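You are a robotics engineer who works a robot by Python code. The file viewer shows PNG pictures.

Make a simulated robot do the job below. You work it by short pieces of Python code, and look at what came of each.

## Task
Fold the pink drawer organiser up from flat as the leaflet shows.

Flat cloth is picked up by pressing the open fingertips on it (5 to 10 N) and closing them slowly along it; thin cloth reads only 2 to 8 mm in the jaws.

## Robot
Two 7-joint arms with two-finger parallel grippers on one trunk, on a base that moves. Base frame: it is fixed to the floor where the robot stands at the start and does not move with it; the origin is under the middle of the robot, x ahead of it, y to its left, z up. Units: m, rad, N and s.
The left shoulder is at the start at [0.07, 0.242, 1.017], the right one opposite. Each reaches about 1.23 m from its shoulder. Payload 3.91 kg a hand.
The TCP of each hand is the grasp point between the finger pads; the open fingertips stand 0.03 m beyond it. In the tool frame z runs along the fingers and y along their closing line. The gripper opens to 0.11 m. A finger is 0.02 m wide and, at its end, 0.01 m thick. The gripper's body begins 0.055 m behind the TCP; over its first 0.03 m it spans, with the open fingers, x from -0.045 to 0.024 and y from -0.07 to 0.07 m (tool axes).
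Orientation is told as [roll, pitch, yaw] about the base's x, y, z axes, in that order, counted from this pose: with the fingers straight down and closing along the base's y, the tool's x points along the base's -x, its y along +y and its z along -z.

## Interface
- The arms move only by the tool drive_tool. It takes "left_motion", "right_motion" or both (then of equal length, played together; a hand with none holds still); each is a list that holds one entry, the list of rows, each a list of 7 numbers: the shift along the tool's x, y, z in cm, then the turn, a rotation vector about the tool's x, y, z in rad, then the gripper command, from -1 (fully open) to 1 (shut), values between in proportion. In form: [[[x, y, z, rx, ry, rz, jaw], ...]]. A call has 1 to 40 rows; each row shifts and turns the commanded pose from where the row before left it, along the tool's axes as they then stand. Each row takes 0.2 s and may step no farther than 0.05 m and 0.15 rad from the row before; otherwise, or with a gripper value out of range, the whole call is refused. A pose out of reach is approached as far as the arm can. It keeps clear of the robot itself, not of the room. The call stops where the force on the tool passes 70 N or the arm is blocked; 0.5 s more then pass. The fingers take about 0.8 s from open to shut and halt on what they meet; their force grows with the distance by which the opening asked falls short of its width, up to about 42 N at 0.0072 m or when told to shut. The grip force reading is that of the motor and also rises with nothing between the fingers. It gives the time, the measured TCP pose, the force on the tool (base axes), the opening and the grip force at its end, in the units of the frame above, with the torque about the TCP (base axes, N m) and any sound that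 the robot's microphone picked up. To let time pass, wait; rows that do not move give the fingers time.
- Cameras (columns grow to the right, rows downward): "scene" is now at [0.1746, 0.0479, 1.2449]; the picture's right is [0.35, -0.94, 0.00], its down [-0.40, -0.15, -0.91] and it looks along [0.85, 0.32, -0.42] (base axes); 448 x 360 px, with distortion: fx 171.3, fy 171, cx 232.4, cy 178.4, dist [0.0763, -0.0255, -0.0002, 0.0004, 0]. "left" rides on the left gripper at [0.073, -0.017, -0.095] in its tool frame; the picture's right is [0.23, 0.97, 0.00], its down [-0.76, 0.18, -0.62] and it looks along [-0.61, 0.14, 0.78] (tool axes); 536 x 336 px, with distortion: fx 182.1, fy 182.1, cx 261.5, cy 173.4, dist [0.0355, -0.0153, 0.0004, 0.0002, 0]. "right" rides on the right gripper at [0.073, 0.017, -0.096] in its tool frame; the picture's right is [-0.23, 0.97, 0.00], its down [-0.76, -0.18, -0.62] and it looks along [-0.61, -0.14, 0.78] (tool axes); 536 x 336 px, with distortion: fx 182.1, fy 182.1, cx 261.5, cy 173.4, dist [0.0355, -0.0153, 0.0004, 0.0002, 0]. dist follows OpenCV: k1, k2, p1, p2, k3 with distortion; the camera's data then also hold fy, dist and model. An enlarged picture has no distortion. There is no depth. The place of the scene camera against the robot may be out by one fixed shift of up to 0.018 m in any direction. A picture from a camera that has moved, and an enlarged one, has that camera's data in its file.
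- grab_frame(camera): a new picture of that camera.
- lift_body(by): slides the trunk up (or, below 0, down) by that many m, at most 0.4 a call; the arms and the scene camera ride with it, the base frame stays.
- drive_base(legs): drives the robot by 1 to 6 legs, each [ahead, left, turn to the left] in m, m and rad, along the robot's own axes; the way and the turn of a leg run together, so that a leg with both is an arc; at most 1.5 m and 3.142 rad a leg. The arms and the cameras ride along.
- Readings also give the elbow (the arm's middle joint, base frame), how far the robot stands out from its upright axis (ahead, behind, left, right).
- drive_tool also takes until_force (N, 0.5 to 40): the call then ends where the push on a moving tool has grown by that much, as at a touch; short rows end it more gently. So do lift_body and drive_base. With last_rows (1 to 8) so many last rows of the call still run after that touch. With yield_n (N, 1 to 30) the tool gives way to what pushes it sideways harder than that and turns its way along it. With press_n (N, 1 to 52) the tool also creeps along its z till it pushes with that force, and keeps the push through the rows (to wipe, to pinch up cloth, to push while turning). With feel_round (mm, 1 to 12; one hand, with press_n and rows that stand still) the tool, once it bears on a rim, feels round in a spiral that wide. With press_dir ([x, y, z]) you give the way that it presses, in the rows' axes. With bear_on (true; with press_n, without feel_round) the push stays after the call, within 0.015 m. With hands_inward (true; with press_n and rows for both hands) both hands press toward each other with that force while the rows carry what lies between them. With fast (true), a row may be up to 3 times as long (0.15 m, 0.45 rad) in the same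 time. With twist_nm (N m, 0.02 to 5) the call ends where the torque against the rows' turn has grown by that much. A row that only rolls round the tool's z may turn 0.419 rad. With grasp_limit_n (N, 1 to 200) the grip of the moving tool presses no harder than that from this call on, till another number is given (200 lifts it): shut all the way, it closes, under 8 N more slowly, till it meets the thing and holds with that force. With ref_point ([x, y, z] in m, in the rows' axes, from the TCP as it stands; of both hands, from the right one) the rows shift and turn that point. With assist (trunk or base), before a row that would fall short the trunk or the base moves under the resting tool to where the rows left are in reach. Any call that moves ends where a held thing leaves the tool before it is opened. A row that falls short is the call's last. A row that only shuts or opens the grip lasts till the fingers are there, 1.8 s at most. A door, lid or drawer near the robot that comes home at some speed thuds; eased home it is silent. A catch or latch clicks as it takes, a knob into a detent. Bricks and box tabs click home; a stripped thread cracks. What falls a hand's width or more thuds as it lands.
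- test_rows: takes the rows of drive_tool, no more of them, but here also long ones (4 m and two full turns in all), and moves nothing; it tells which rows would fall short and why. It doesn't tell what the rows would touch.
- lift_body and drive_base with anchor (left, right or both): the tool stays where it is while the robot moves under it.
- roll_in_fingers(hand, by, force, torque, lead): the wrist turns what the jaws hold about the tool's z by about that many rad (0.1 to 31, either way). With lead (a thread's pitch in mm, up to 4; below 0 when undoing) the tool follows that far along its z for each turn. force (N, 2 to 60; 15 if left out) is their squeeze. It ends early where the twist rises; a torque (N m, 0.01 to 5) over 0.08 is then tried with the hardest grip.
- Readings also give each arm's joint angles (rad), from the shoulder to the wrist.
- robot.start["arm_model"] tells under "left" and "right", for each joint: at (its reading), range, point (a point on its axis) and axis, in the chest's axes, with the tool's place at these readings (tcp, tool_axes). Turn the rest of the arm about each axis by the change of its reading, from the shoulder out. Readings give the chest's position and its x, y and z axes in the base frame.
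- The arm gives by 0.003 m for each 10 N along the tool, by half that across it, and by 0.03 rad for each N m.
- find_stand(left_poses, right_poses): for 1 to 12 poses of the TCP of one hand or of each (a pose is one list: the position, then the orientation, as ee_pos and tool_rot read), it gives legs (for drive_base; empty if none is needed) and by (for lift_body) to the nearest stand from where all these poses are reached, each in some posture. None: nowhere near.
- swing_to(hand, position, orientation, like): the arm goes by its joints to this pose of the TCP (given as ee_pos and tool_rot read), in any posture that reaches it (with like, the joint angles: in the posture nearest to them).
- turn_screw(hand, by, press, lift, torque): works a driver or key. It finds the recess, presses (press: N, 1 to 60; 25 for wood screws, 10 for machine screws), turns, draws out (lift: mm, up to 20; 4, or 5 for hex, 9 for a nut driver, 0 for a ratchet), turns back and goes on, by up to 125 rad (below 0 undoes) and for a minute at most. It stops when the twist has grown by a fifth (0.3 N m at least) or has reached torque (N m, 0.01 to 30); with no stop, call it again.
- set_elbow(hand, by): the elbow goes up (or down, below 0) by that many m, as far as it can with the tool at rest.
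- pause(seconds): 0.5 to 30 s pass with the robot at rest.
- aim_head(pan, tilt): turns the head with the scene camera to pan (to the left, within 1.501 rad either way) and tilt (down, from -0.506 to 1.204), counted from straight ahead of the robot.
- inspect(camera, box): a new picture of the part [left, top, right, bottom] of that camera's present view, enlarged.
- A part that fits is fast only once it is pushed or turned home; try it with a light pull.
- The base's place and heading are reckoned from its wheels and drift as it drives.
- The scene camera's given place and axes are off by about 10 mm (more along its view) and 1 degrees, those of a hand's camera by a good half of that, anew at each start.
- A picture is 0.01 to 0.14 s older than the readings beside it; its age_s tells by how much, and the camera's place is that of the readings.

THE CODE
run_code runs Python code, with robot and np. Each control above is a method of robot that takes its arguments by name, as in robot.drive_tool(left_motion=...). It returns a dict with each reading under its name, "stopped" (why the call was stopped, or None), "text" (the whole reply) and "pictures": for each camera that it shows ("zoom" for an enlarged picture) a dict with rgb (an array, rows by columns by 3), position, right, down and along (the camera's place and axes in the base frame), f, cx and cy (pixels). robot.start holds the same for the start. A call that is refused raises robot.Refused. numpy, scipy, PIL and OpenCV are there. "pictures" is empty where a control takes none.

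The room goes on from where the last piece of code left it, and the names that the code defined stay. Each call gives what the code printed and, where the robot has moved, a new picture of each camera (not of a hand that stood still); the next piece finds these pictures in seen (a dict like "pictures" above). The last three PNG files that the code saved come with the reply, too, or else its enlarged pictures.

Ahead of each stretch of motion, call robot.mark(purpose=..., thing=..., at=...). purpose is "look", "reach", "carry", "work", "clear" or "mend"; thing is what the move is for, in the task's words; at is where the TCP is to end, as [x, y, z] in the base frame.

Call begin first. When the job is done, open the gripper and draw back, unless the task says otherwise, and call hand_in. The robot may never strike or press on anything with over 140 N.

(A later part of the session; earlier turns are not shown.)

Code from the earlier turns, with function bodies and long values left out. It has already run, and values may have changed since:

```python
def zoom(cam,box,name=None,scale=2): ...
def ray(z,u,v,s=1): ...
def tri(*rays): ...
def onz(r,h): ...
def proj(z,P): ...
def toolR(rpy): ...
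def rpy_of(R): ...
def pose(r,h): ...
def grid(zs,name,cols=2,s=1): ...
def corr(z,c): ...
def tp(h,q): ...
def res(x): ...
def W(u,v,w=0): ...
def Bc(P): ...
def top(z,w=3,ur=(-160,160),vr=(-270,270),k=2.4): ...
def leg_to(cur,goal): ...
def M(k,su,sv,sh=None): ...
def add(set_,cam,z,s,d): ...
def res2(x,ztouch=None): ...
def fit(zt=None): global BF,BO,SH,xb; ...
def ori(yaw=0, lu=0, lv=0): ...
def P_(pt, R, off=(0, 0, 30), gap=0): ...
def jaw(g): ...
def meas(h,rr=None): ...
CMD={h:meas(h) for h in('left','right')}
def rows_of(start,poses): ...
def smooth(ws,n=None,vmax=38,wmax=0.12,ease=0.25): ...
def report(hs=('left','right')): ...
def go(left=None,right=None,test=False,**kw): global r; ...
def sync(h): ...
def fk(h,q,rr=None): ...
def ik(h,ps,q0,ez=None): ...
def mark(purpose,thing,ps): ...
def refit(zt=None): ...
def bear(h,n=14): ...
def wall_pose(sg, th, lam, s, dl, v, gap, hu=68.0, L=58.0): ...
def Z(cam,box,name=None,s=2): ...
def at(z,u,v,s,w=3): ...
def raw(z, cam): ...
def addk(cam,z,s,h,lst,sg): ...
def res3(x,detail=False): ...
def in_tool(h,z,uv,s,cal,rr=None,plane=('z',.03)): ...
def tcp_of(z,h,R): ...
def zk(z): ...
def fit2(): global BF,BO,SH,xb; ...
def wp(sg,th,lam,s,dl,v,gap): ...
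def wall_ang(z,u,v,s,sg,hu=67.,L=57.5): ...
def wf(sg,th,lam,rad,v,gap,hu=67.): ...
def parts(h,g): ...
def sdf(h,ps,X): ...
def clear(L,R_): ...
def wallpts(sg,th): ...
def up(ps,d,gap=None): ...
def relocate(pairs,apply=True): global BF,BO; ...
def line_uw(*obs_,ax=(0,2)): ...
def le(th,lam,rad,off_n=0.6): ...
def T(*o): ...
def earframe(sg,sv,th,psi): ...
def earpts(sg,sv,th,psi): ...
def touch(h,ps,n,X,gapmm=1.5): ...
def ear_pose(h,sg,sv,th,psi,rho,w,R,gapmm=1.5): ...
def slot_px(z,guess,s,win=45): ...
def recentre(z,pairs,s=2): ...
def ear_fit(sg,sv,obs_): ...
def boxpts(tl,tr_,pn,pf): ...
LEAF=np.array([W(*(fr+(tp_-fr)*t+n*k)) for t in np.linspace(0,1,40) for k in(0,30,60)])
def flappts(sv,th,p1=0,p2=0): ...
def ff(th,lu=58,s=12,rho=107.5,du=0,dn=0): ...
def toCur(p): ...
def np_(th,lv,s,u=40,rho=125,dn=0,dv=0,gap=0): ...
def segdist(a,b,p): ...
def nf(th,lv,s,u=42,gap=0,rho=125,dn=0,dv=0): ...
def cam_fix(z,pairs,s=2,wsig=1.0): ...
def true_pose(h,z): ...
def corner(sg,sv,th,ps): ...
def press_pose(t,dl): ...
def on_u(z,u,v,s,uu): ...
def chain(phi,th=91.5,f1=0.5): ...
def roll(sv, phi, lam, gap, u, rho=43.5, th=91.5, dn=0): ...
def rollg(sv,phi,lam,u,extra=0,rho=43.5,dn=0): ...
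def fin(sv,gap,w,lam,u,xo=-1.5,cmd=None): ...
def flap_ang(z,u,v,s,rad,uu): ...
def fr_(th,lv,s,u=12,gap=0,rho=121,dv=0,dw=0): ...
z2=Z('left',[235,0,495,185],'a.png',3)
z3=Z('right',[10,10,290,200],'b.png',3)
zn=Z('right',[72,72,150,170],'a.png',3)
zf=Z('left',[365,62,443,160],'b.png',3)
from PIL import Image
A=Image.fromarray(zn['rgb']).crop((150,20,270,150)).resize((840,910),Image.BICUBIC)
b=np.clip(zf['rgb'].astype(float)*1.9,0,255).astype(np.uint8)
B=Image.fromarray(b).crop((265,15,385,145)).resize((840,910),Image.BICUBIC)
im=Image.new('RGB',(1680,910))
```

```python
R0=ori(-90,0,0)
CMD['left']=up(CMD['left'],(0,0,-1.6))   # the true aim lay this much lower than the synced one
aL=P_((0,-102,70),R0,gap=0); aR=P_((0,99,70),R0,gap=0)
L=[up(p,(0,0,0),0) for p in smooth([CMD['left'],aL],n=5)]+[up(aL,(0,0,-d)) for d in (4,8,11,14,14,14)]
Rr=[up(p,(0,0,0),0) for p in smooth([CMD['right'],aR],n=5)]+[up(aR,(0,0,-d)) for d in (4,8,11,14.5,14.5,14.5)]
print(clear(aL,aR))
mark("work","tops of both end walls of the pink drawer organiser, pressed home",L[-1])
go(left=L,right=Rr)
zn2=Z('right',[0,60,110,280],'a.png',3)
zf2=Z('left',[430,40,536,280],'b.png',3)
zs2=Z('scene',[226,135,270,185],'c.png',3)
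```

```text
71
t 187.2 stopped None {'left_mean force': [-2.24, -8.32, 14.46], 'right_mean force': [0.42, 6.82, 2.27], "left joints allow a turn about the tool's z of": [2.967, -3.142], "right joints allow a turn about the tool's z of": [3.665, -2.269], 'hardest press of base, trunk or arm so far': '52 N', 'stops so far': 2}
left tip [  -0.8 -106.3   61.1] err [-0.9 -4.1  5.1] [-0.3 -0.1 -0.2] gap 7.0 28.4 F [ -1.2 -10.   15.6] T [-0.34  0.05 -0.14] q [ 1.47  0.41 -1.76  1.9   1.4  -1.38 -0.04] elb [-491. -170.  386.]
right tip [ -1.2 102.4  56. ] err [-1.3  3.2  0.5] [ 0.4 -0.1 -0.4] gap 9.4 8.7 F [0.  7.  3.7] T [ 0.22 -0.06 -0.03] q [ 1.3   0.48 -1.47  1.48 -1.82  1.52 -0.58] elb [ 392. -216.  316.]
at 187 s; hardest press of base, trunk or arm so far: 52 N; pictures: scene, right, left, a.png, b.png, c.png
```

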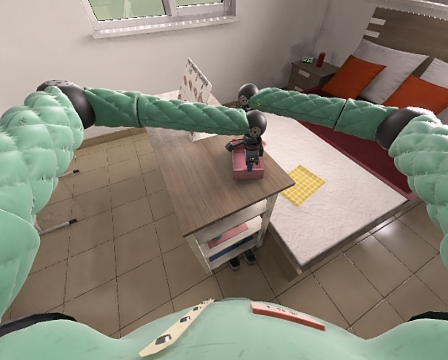

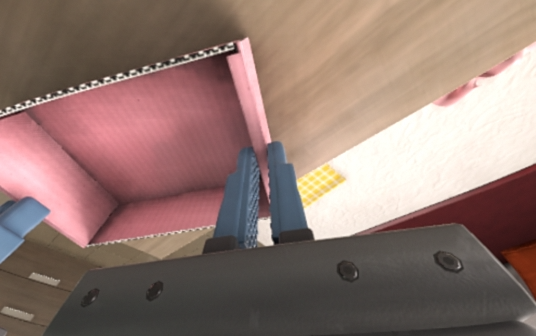

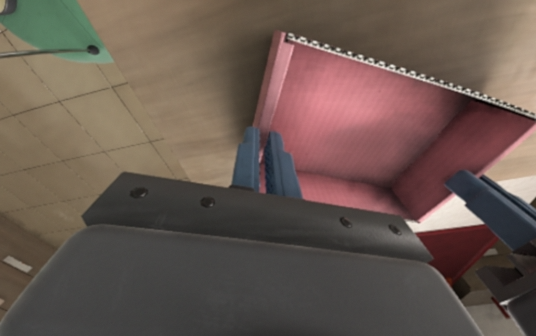

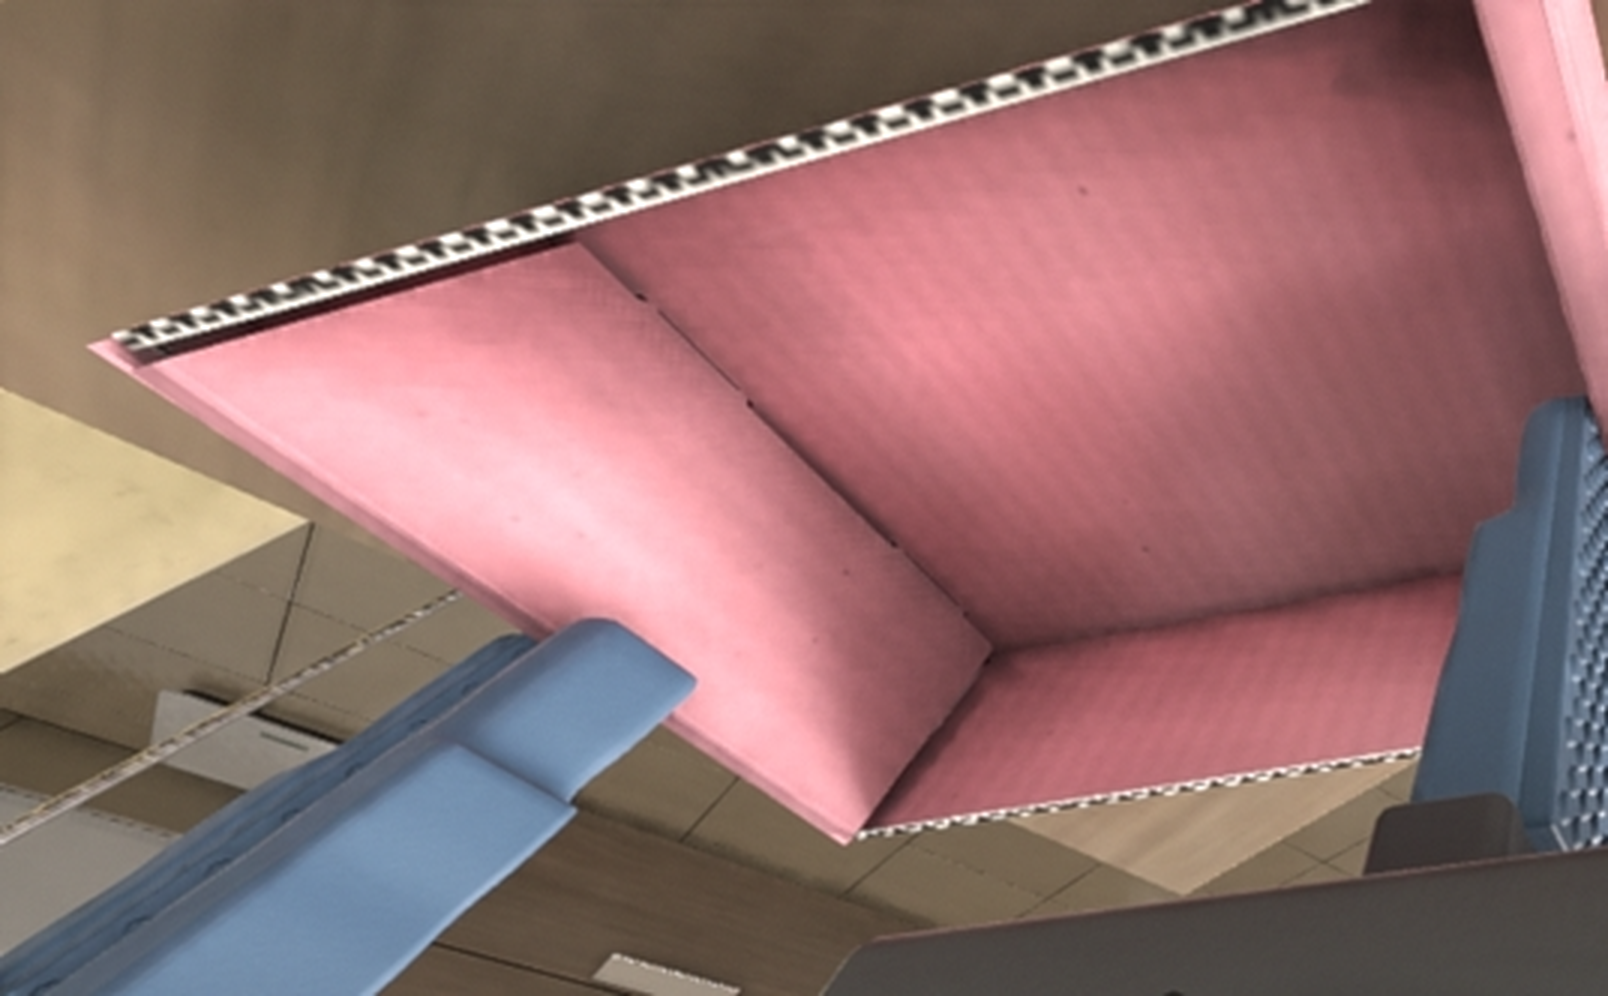

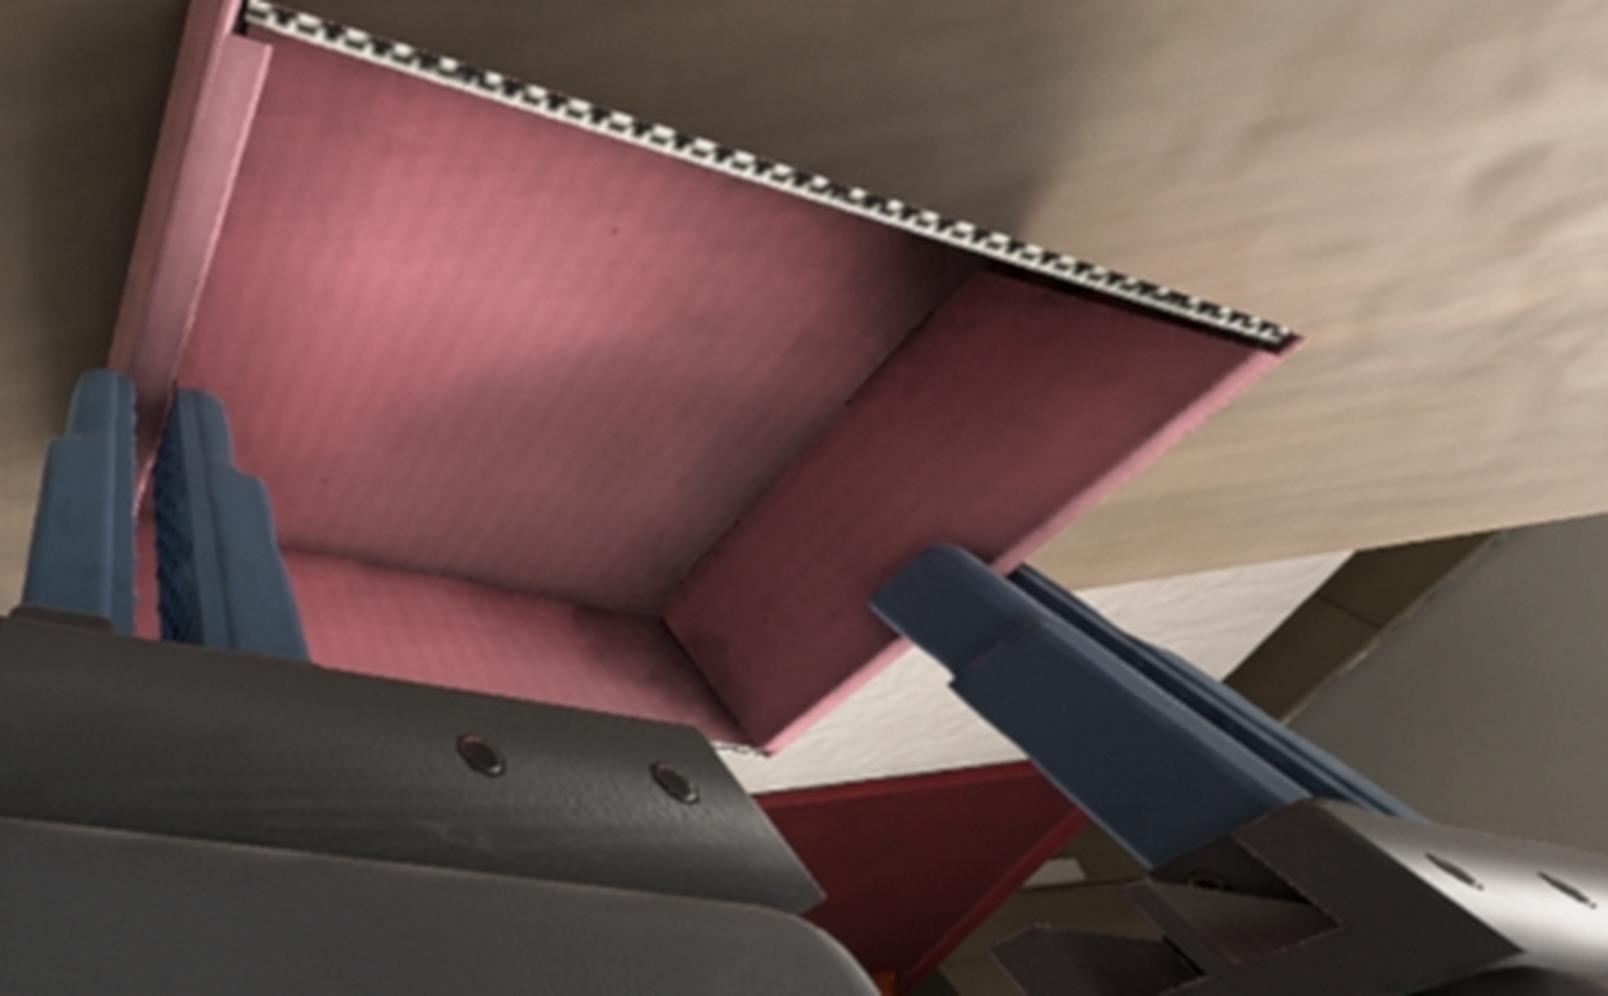

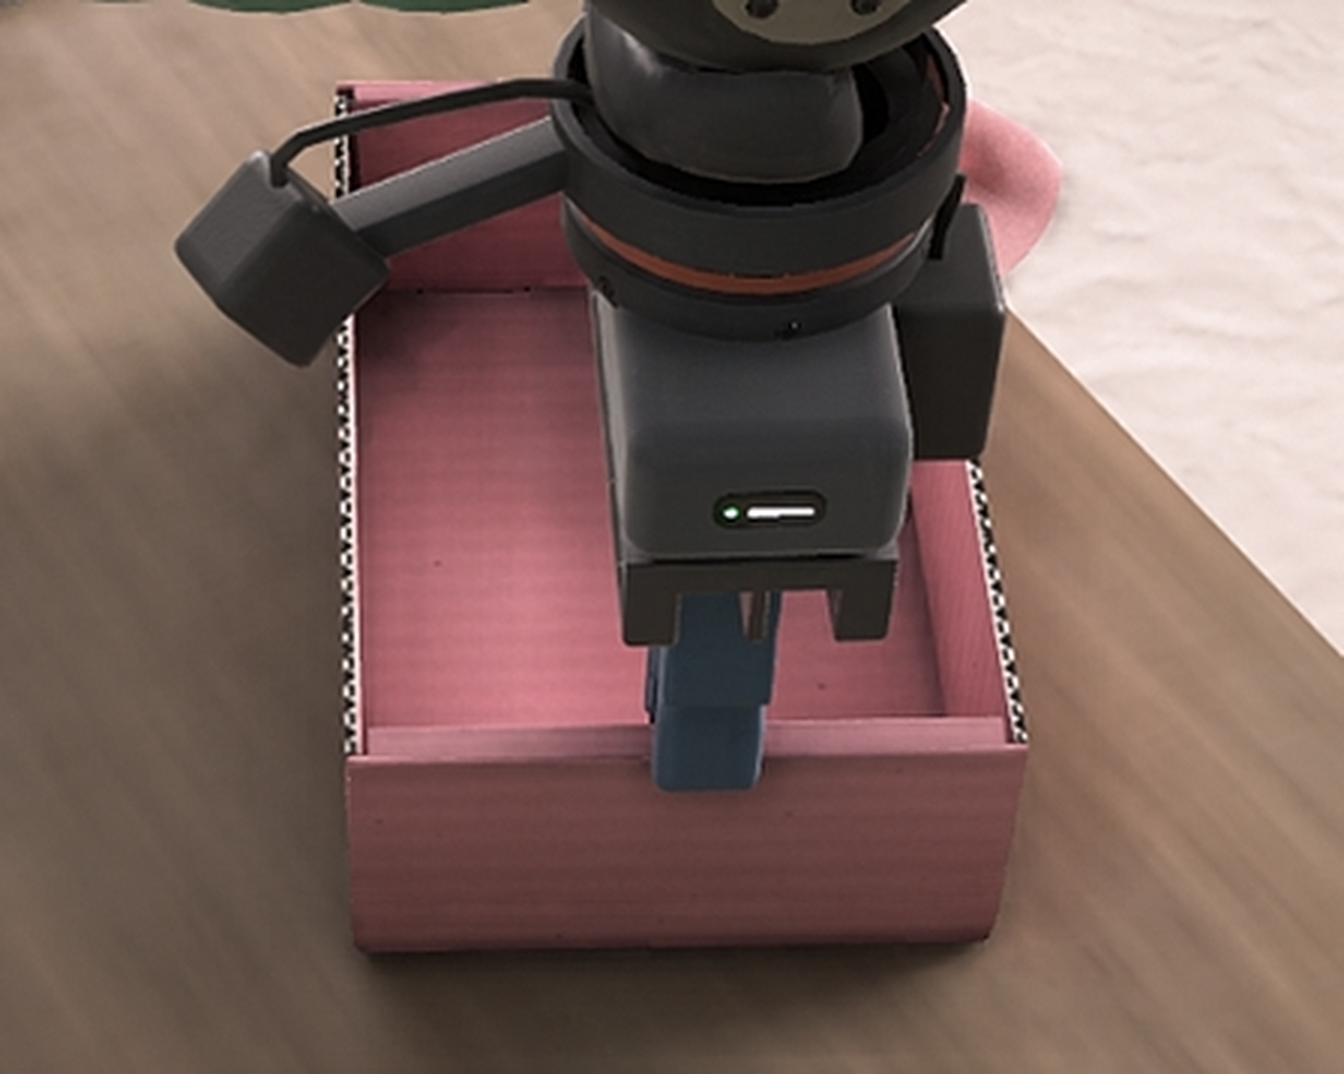

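```python
zn3=Z('right',[20,110,125,215],'a.png',3)
zf3=Z('left',[385,95,480,200],'b.png',3)
zt3=Z('left',[255,20,315,70],'c.png',2)
```

```text
at 187 s; hardest press of base, trunk or arm so far: 52 N; pictures: a.png, b.png, c.png
```

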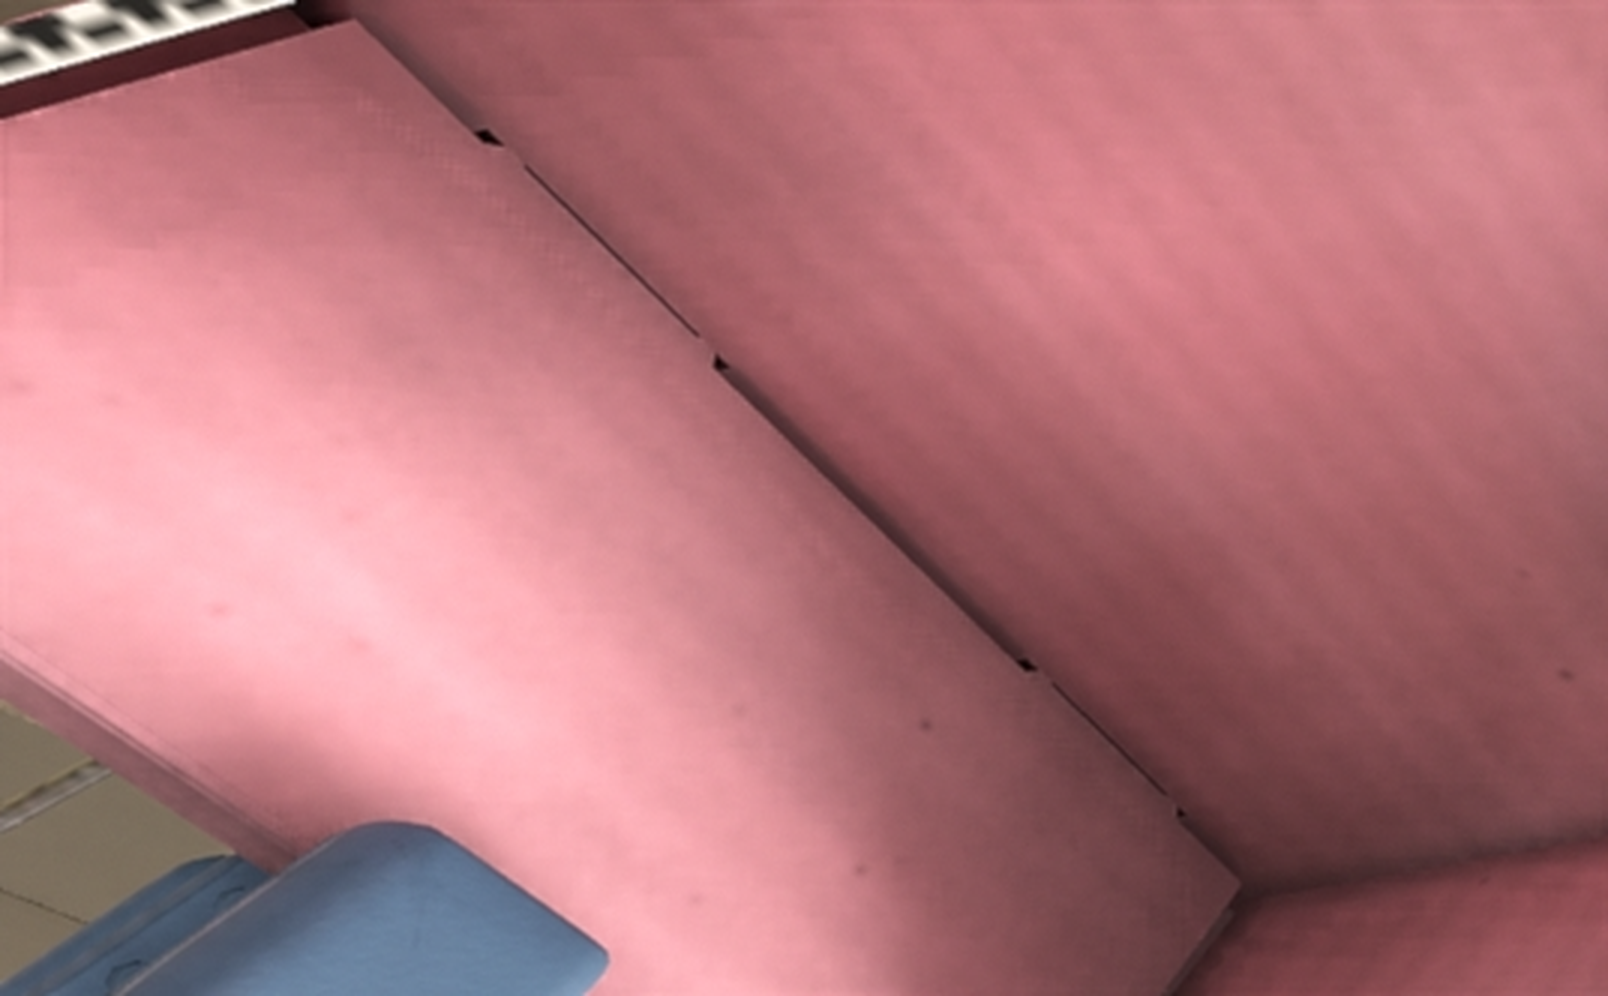

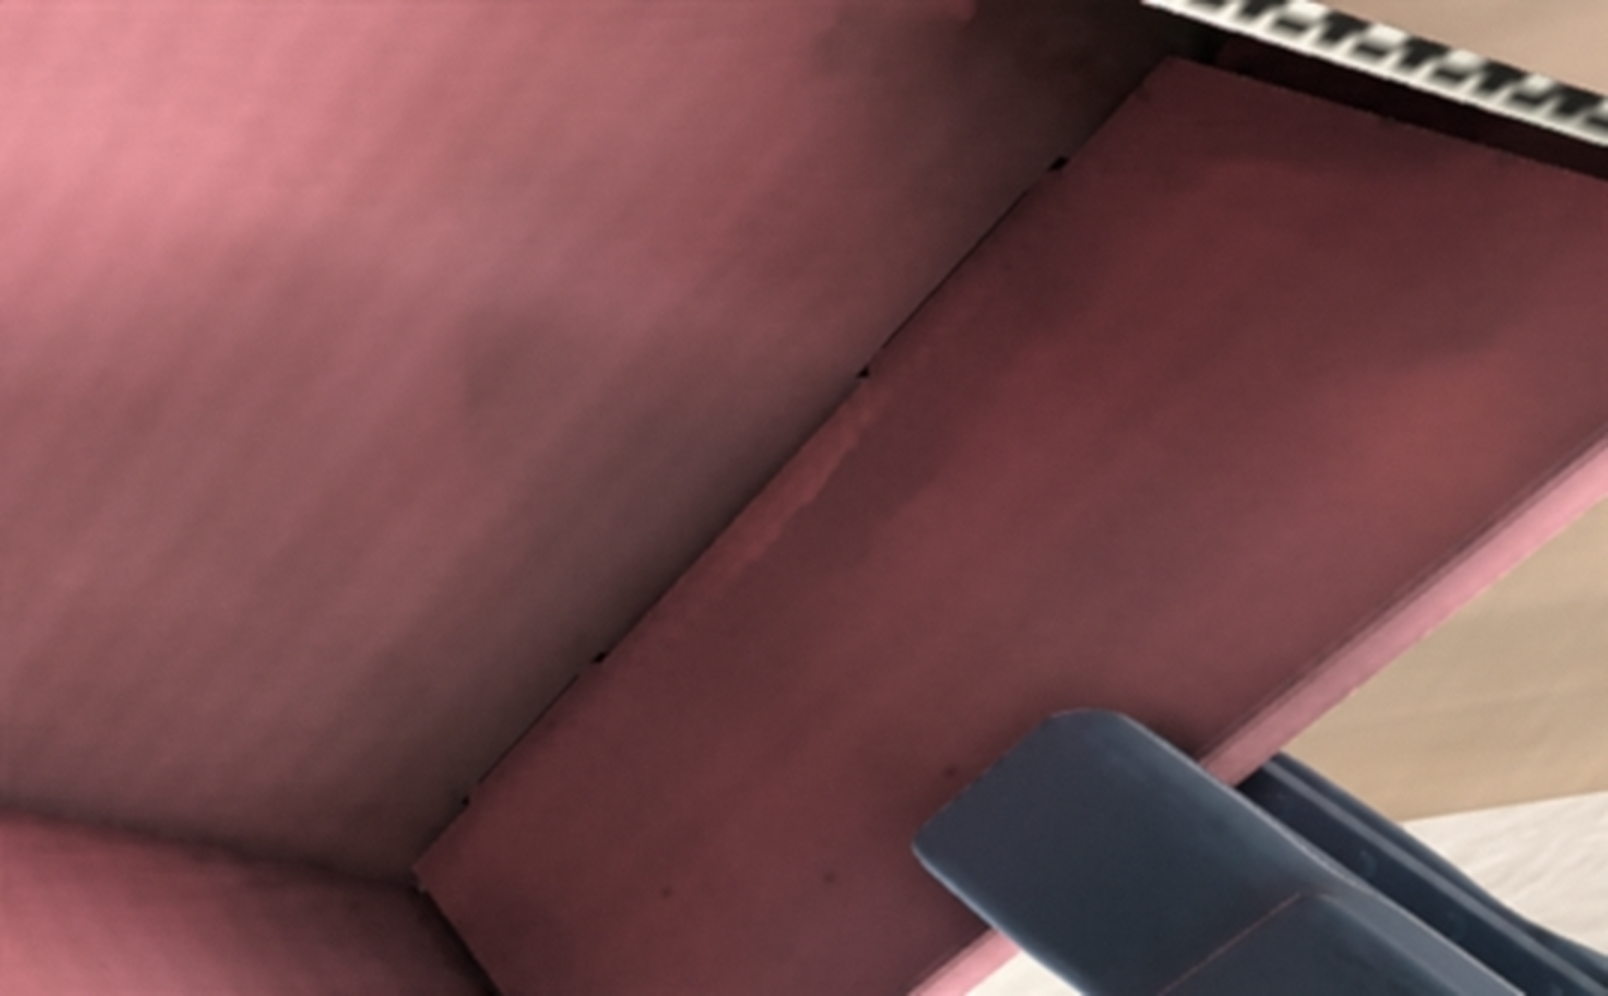

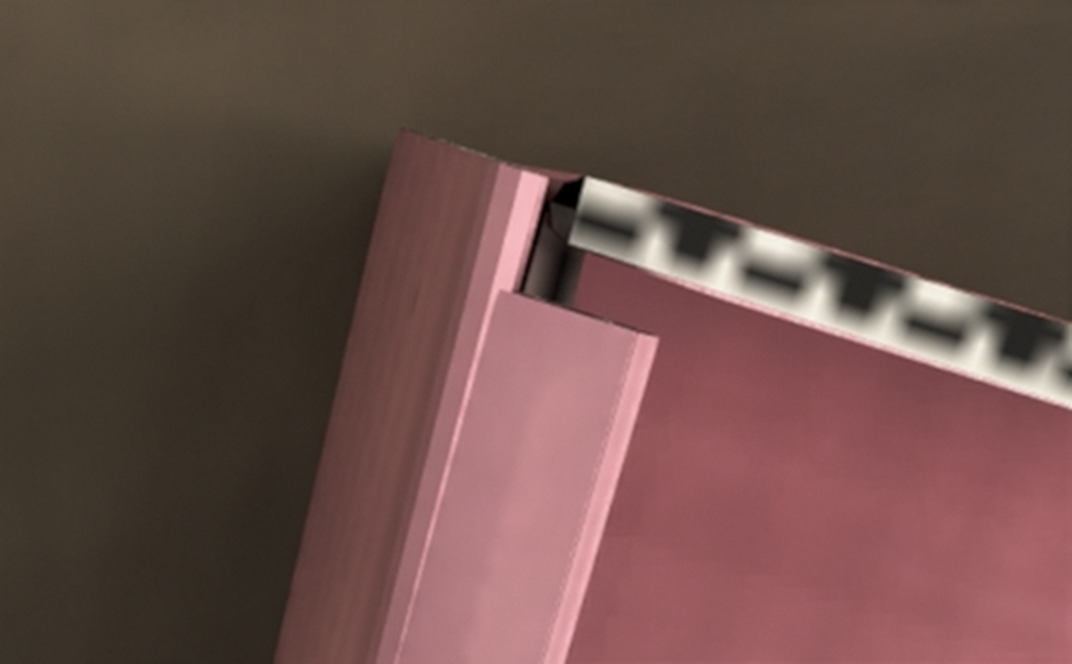

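```python
def path(v0,w0,v1,wend):
    g=16
    return [P_((0,v0,w0),R0,gap=g)]*3+[P_((0,v0,68),R0,gap=g),P_((0,(v0+v1)/2,72),R0,gap=g),P_((0,v1,71),R0,gap=g)]+[P_((0,v1,w),R0,gap=g) for w in (67,63,60,57,wend,wend,wend)]
L=path(-106,60,-91.5,55); Rr=path(103,57,88,54)
print(clear(L[-1],Rr[-1]))
mark("mend","tops of both end walls of the pink drawer organiser, pressed home",L[-1])
go(left=L,right=Rr,grasp_limit_n=200)
zn4=Z('right',[20,110,125,215],'a.png',3)
zf4=Z('left',[385,95,480,200],'b.png',3)
zs4=Z('scene',[226,135,270,185],'c.png',3)
```

```text
49
t 190.1 stopped None {'left_mean force': [-2.93, 0.78, 17.66], 'right_mean force': [1.52, -3.11, 18.52], "left joints allow a turn about the tool's z of": [2.793, -3.142], "right joints allow a turn about the tool's z of": [3.665, -2.443], 'hardest press of base, trunk or arm so far': '52 N', 'stops so far': 2}
left tip [ -1.8 -92.1  62.2] err [-1.9 -0.5  7.2] [-0.2 -0.1  0.1] gap 16.1 0.3 F [-3.4  0.5 18.1] T [-0.31  0.11 -0.03] q [ 1.47  0.41 -1.76  1.86  1.41 -1.38 -0.07] elb [-489. -168.  387.]
right tip [-1.3 87.9 63.6] err [-1.3 -0.4  9.6] [0.5 0.1 0.2] gap 15.5 0.1 F [ 2.2 -4.3 19.2] T [ 0.12 -0.04 -0.03] q [ 1.3   0.49 -1.47  1.52 -1.82  1.52 -0.57] elb [ 404. -219.  316.]
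at 190 s; hardest press of base, trunk or arm so far: 52 N; pictures: scene, right, left, a.png, b.png, c.png
```

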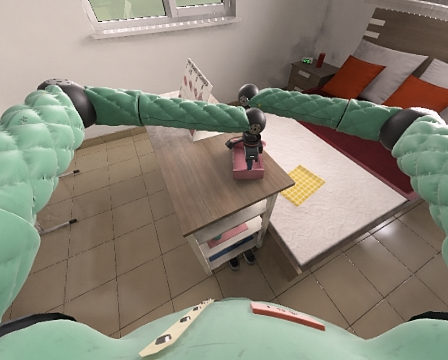

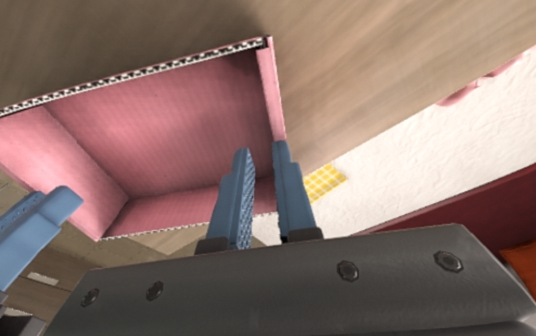

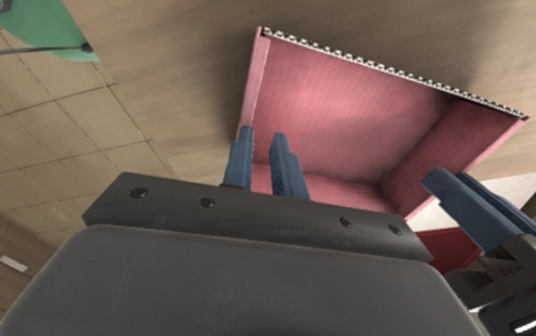

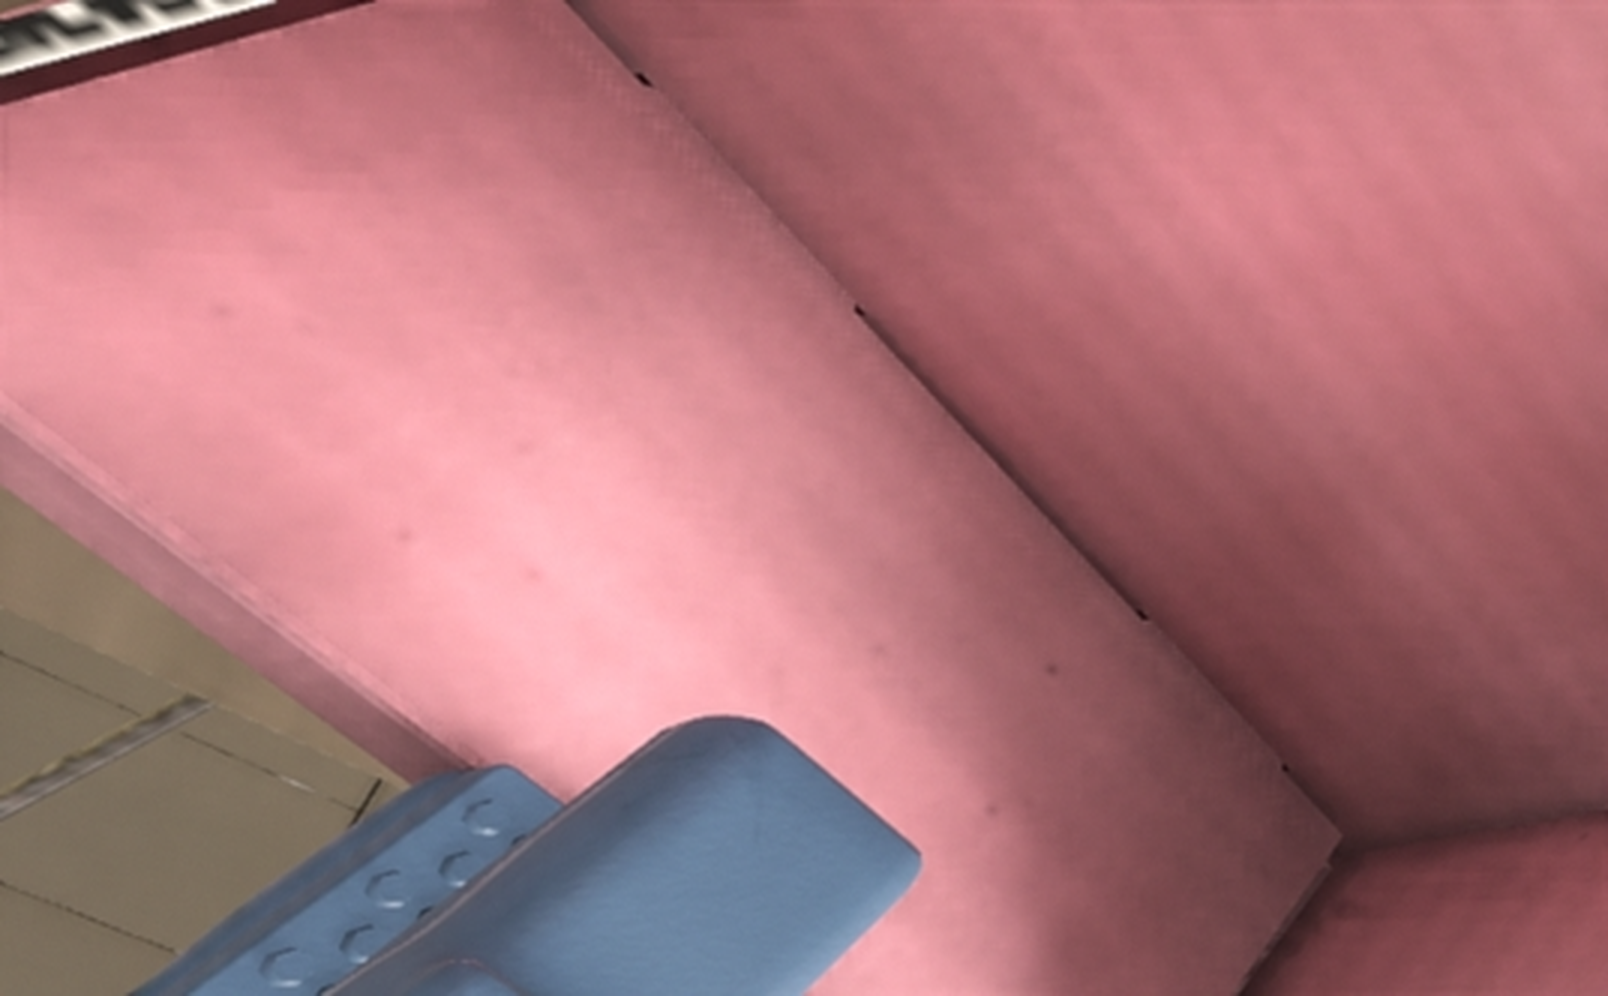

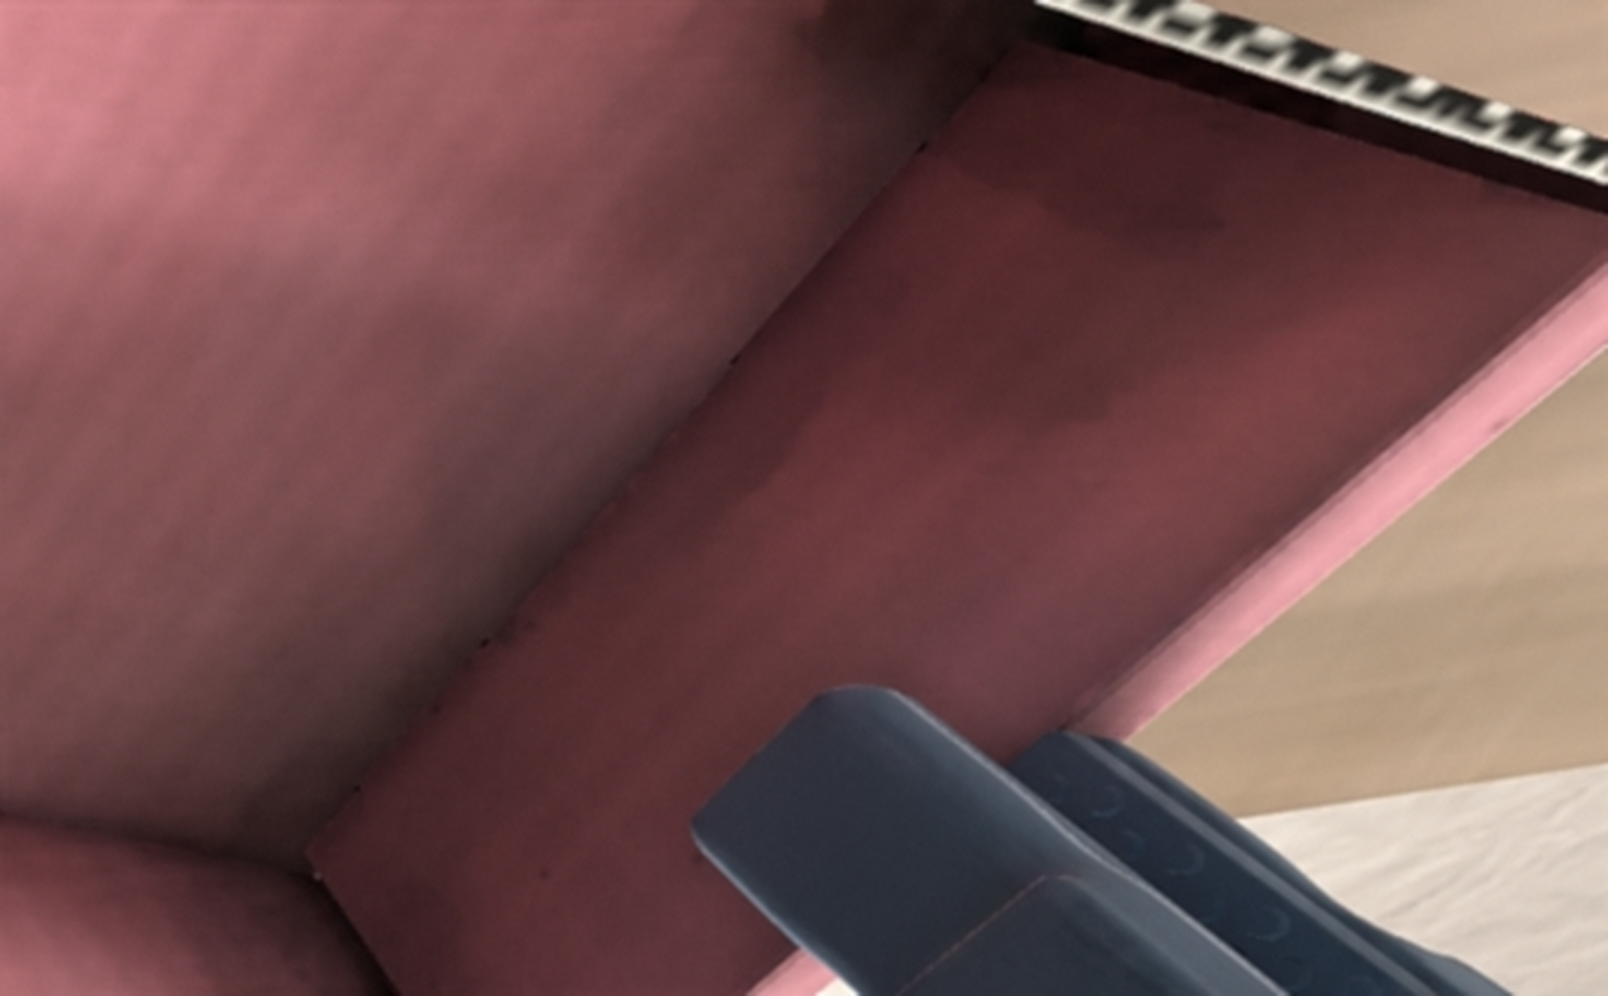

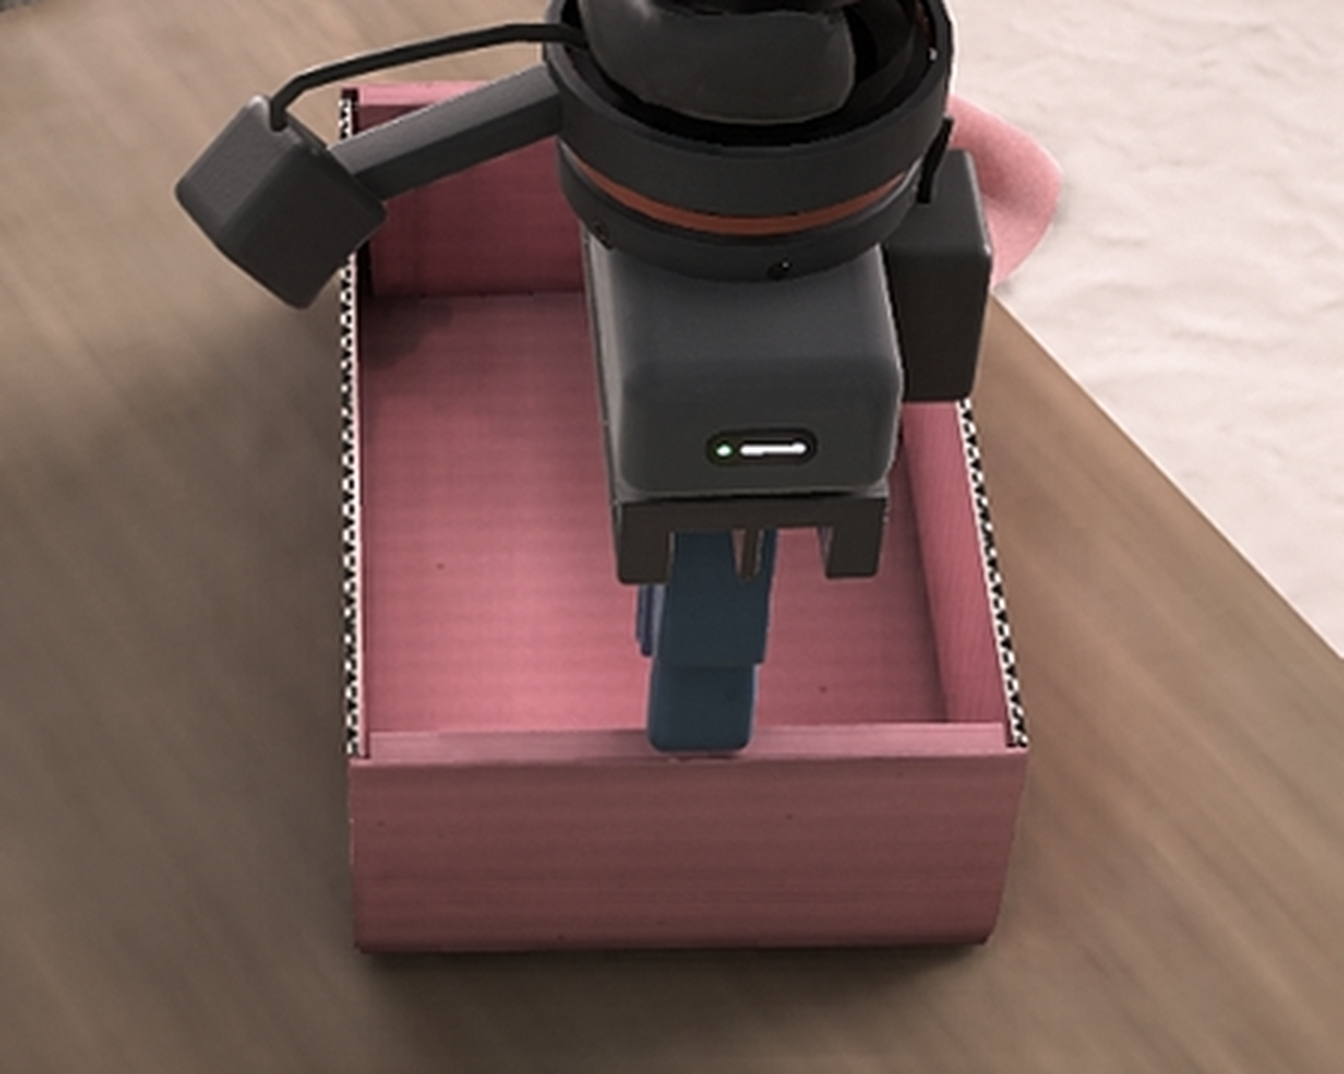

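```python
cl=CMD['left'];cr=CMD['right']
eL=P_((10,-140,185),R0,gap=110); eR=P_((35,105,185),R0,gap=110)
def away(c,e):
    ps=[up(c,(0,0,8)),up(c,(0,0,24))]
    s=ps[-1]
    for f in (0.2,0.45,0.7,0.9,1.0): ps.append((s[0]+f*(e[0]-s[0]),e[1],110.))
    return ps
L=away(cl,eL);Rr=away(cr,eR)
cs=[clear(a,b) for a,b in zip(L,Rr)]; ls=min(sdf('right',p,Bc(LEAF)).min() for p in Rr)
print(cs,ls)
t=robot.test_rows(left_motion=[rows_of(cl,L)],right_motion=[rows_of(cr,Rr)])['text'];print(t)
if min(cs)>30 and ls>50 and 'every row is in reach' in t:
    mark("clear","pink drawer organiser",eR)
    go(left=L,right=Rr)
zs5=Z('scene',[205,115,300,215],'a.png',3)
zl5=Z('left',[235,20,475,200],'b.png',3)
zr5=Z('right',[40,10,290,200],'c.png',3)
```

```text
[49, 49, 51, 67, 83, 96, 103] 113.5789916470003
every row is in reach
t 192.0 stopped None {"left joints allow a turn about the tool's z of": [2.967, -2.967], "right joints allow a turn about the tool's z of": [3.665, -2.269], 'hardest press of base, trunk or arm so far': '52 N', 'stops so far': 2}
left tip [   8.5 -141.3  185.3] err [-1.5 -1.5  0.3] [0.4 0.  0.2] gap 109.8 0.2 F [-0.3 -0.1 -0.8] T [-0.01 -0.   -0.02] q [ 1.6   0.42 -1.66  2.01  1.54 -1.49  0.05] elb [-494. -168.  454.]
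right tip [ 33.7 106.3 185. ] err [-1.3  1.2 -0. ] [ 0.2  0.2 -0. ] gap 109.8 0.1 F [-0.4 -0.5 -0.1] T [-0.01 -0.01  0.01] q [ 1.42  0.54 -1.4   1.55 -1.72  1.65 -0.6 ] elb [ 423. -218.  379.]
at 192 s; hardest press of base, trunk or arm so far: 52 N; pictures: scene, right, left, a.png, b.png, c.png
```

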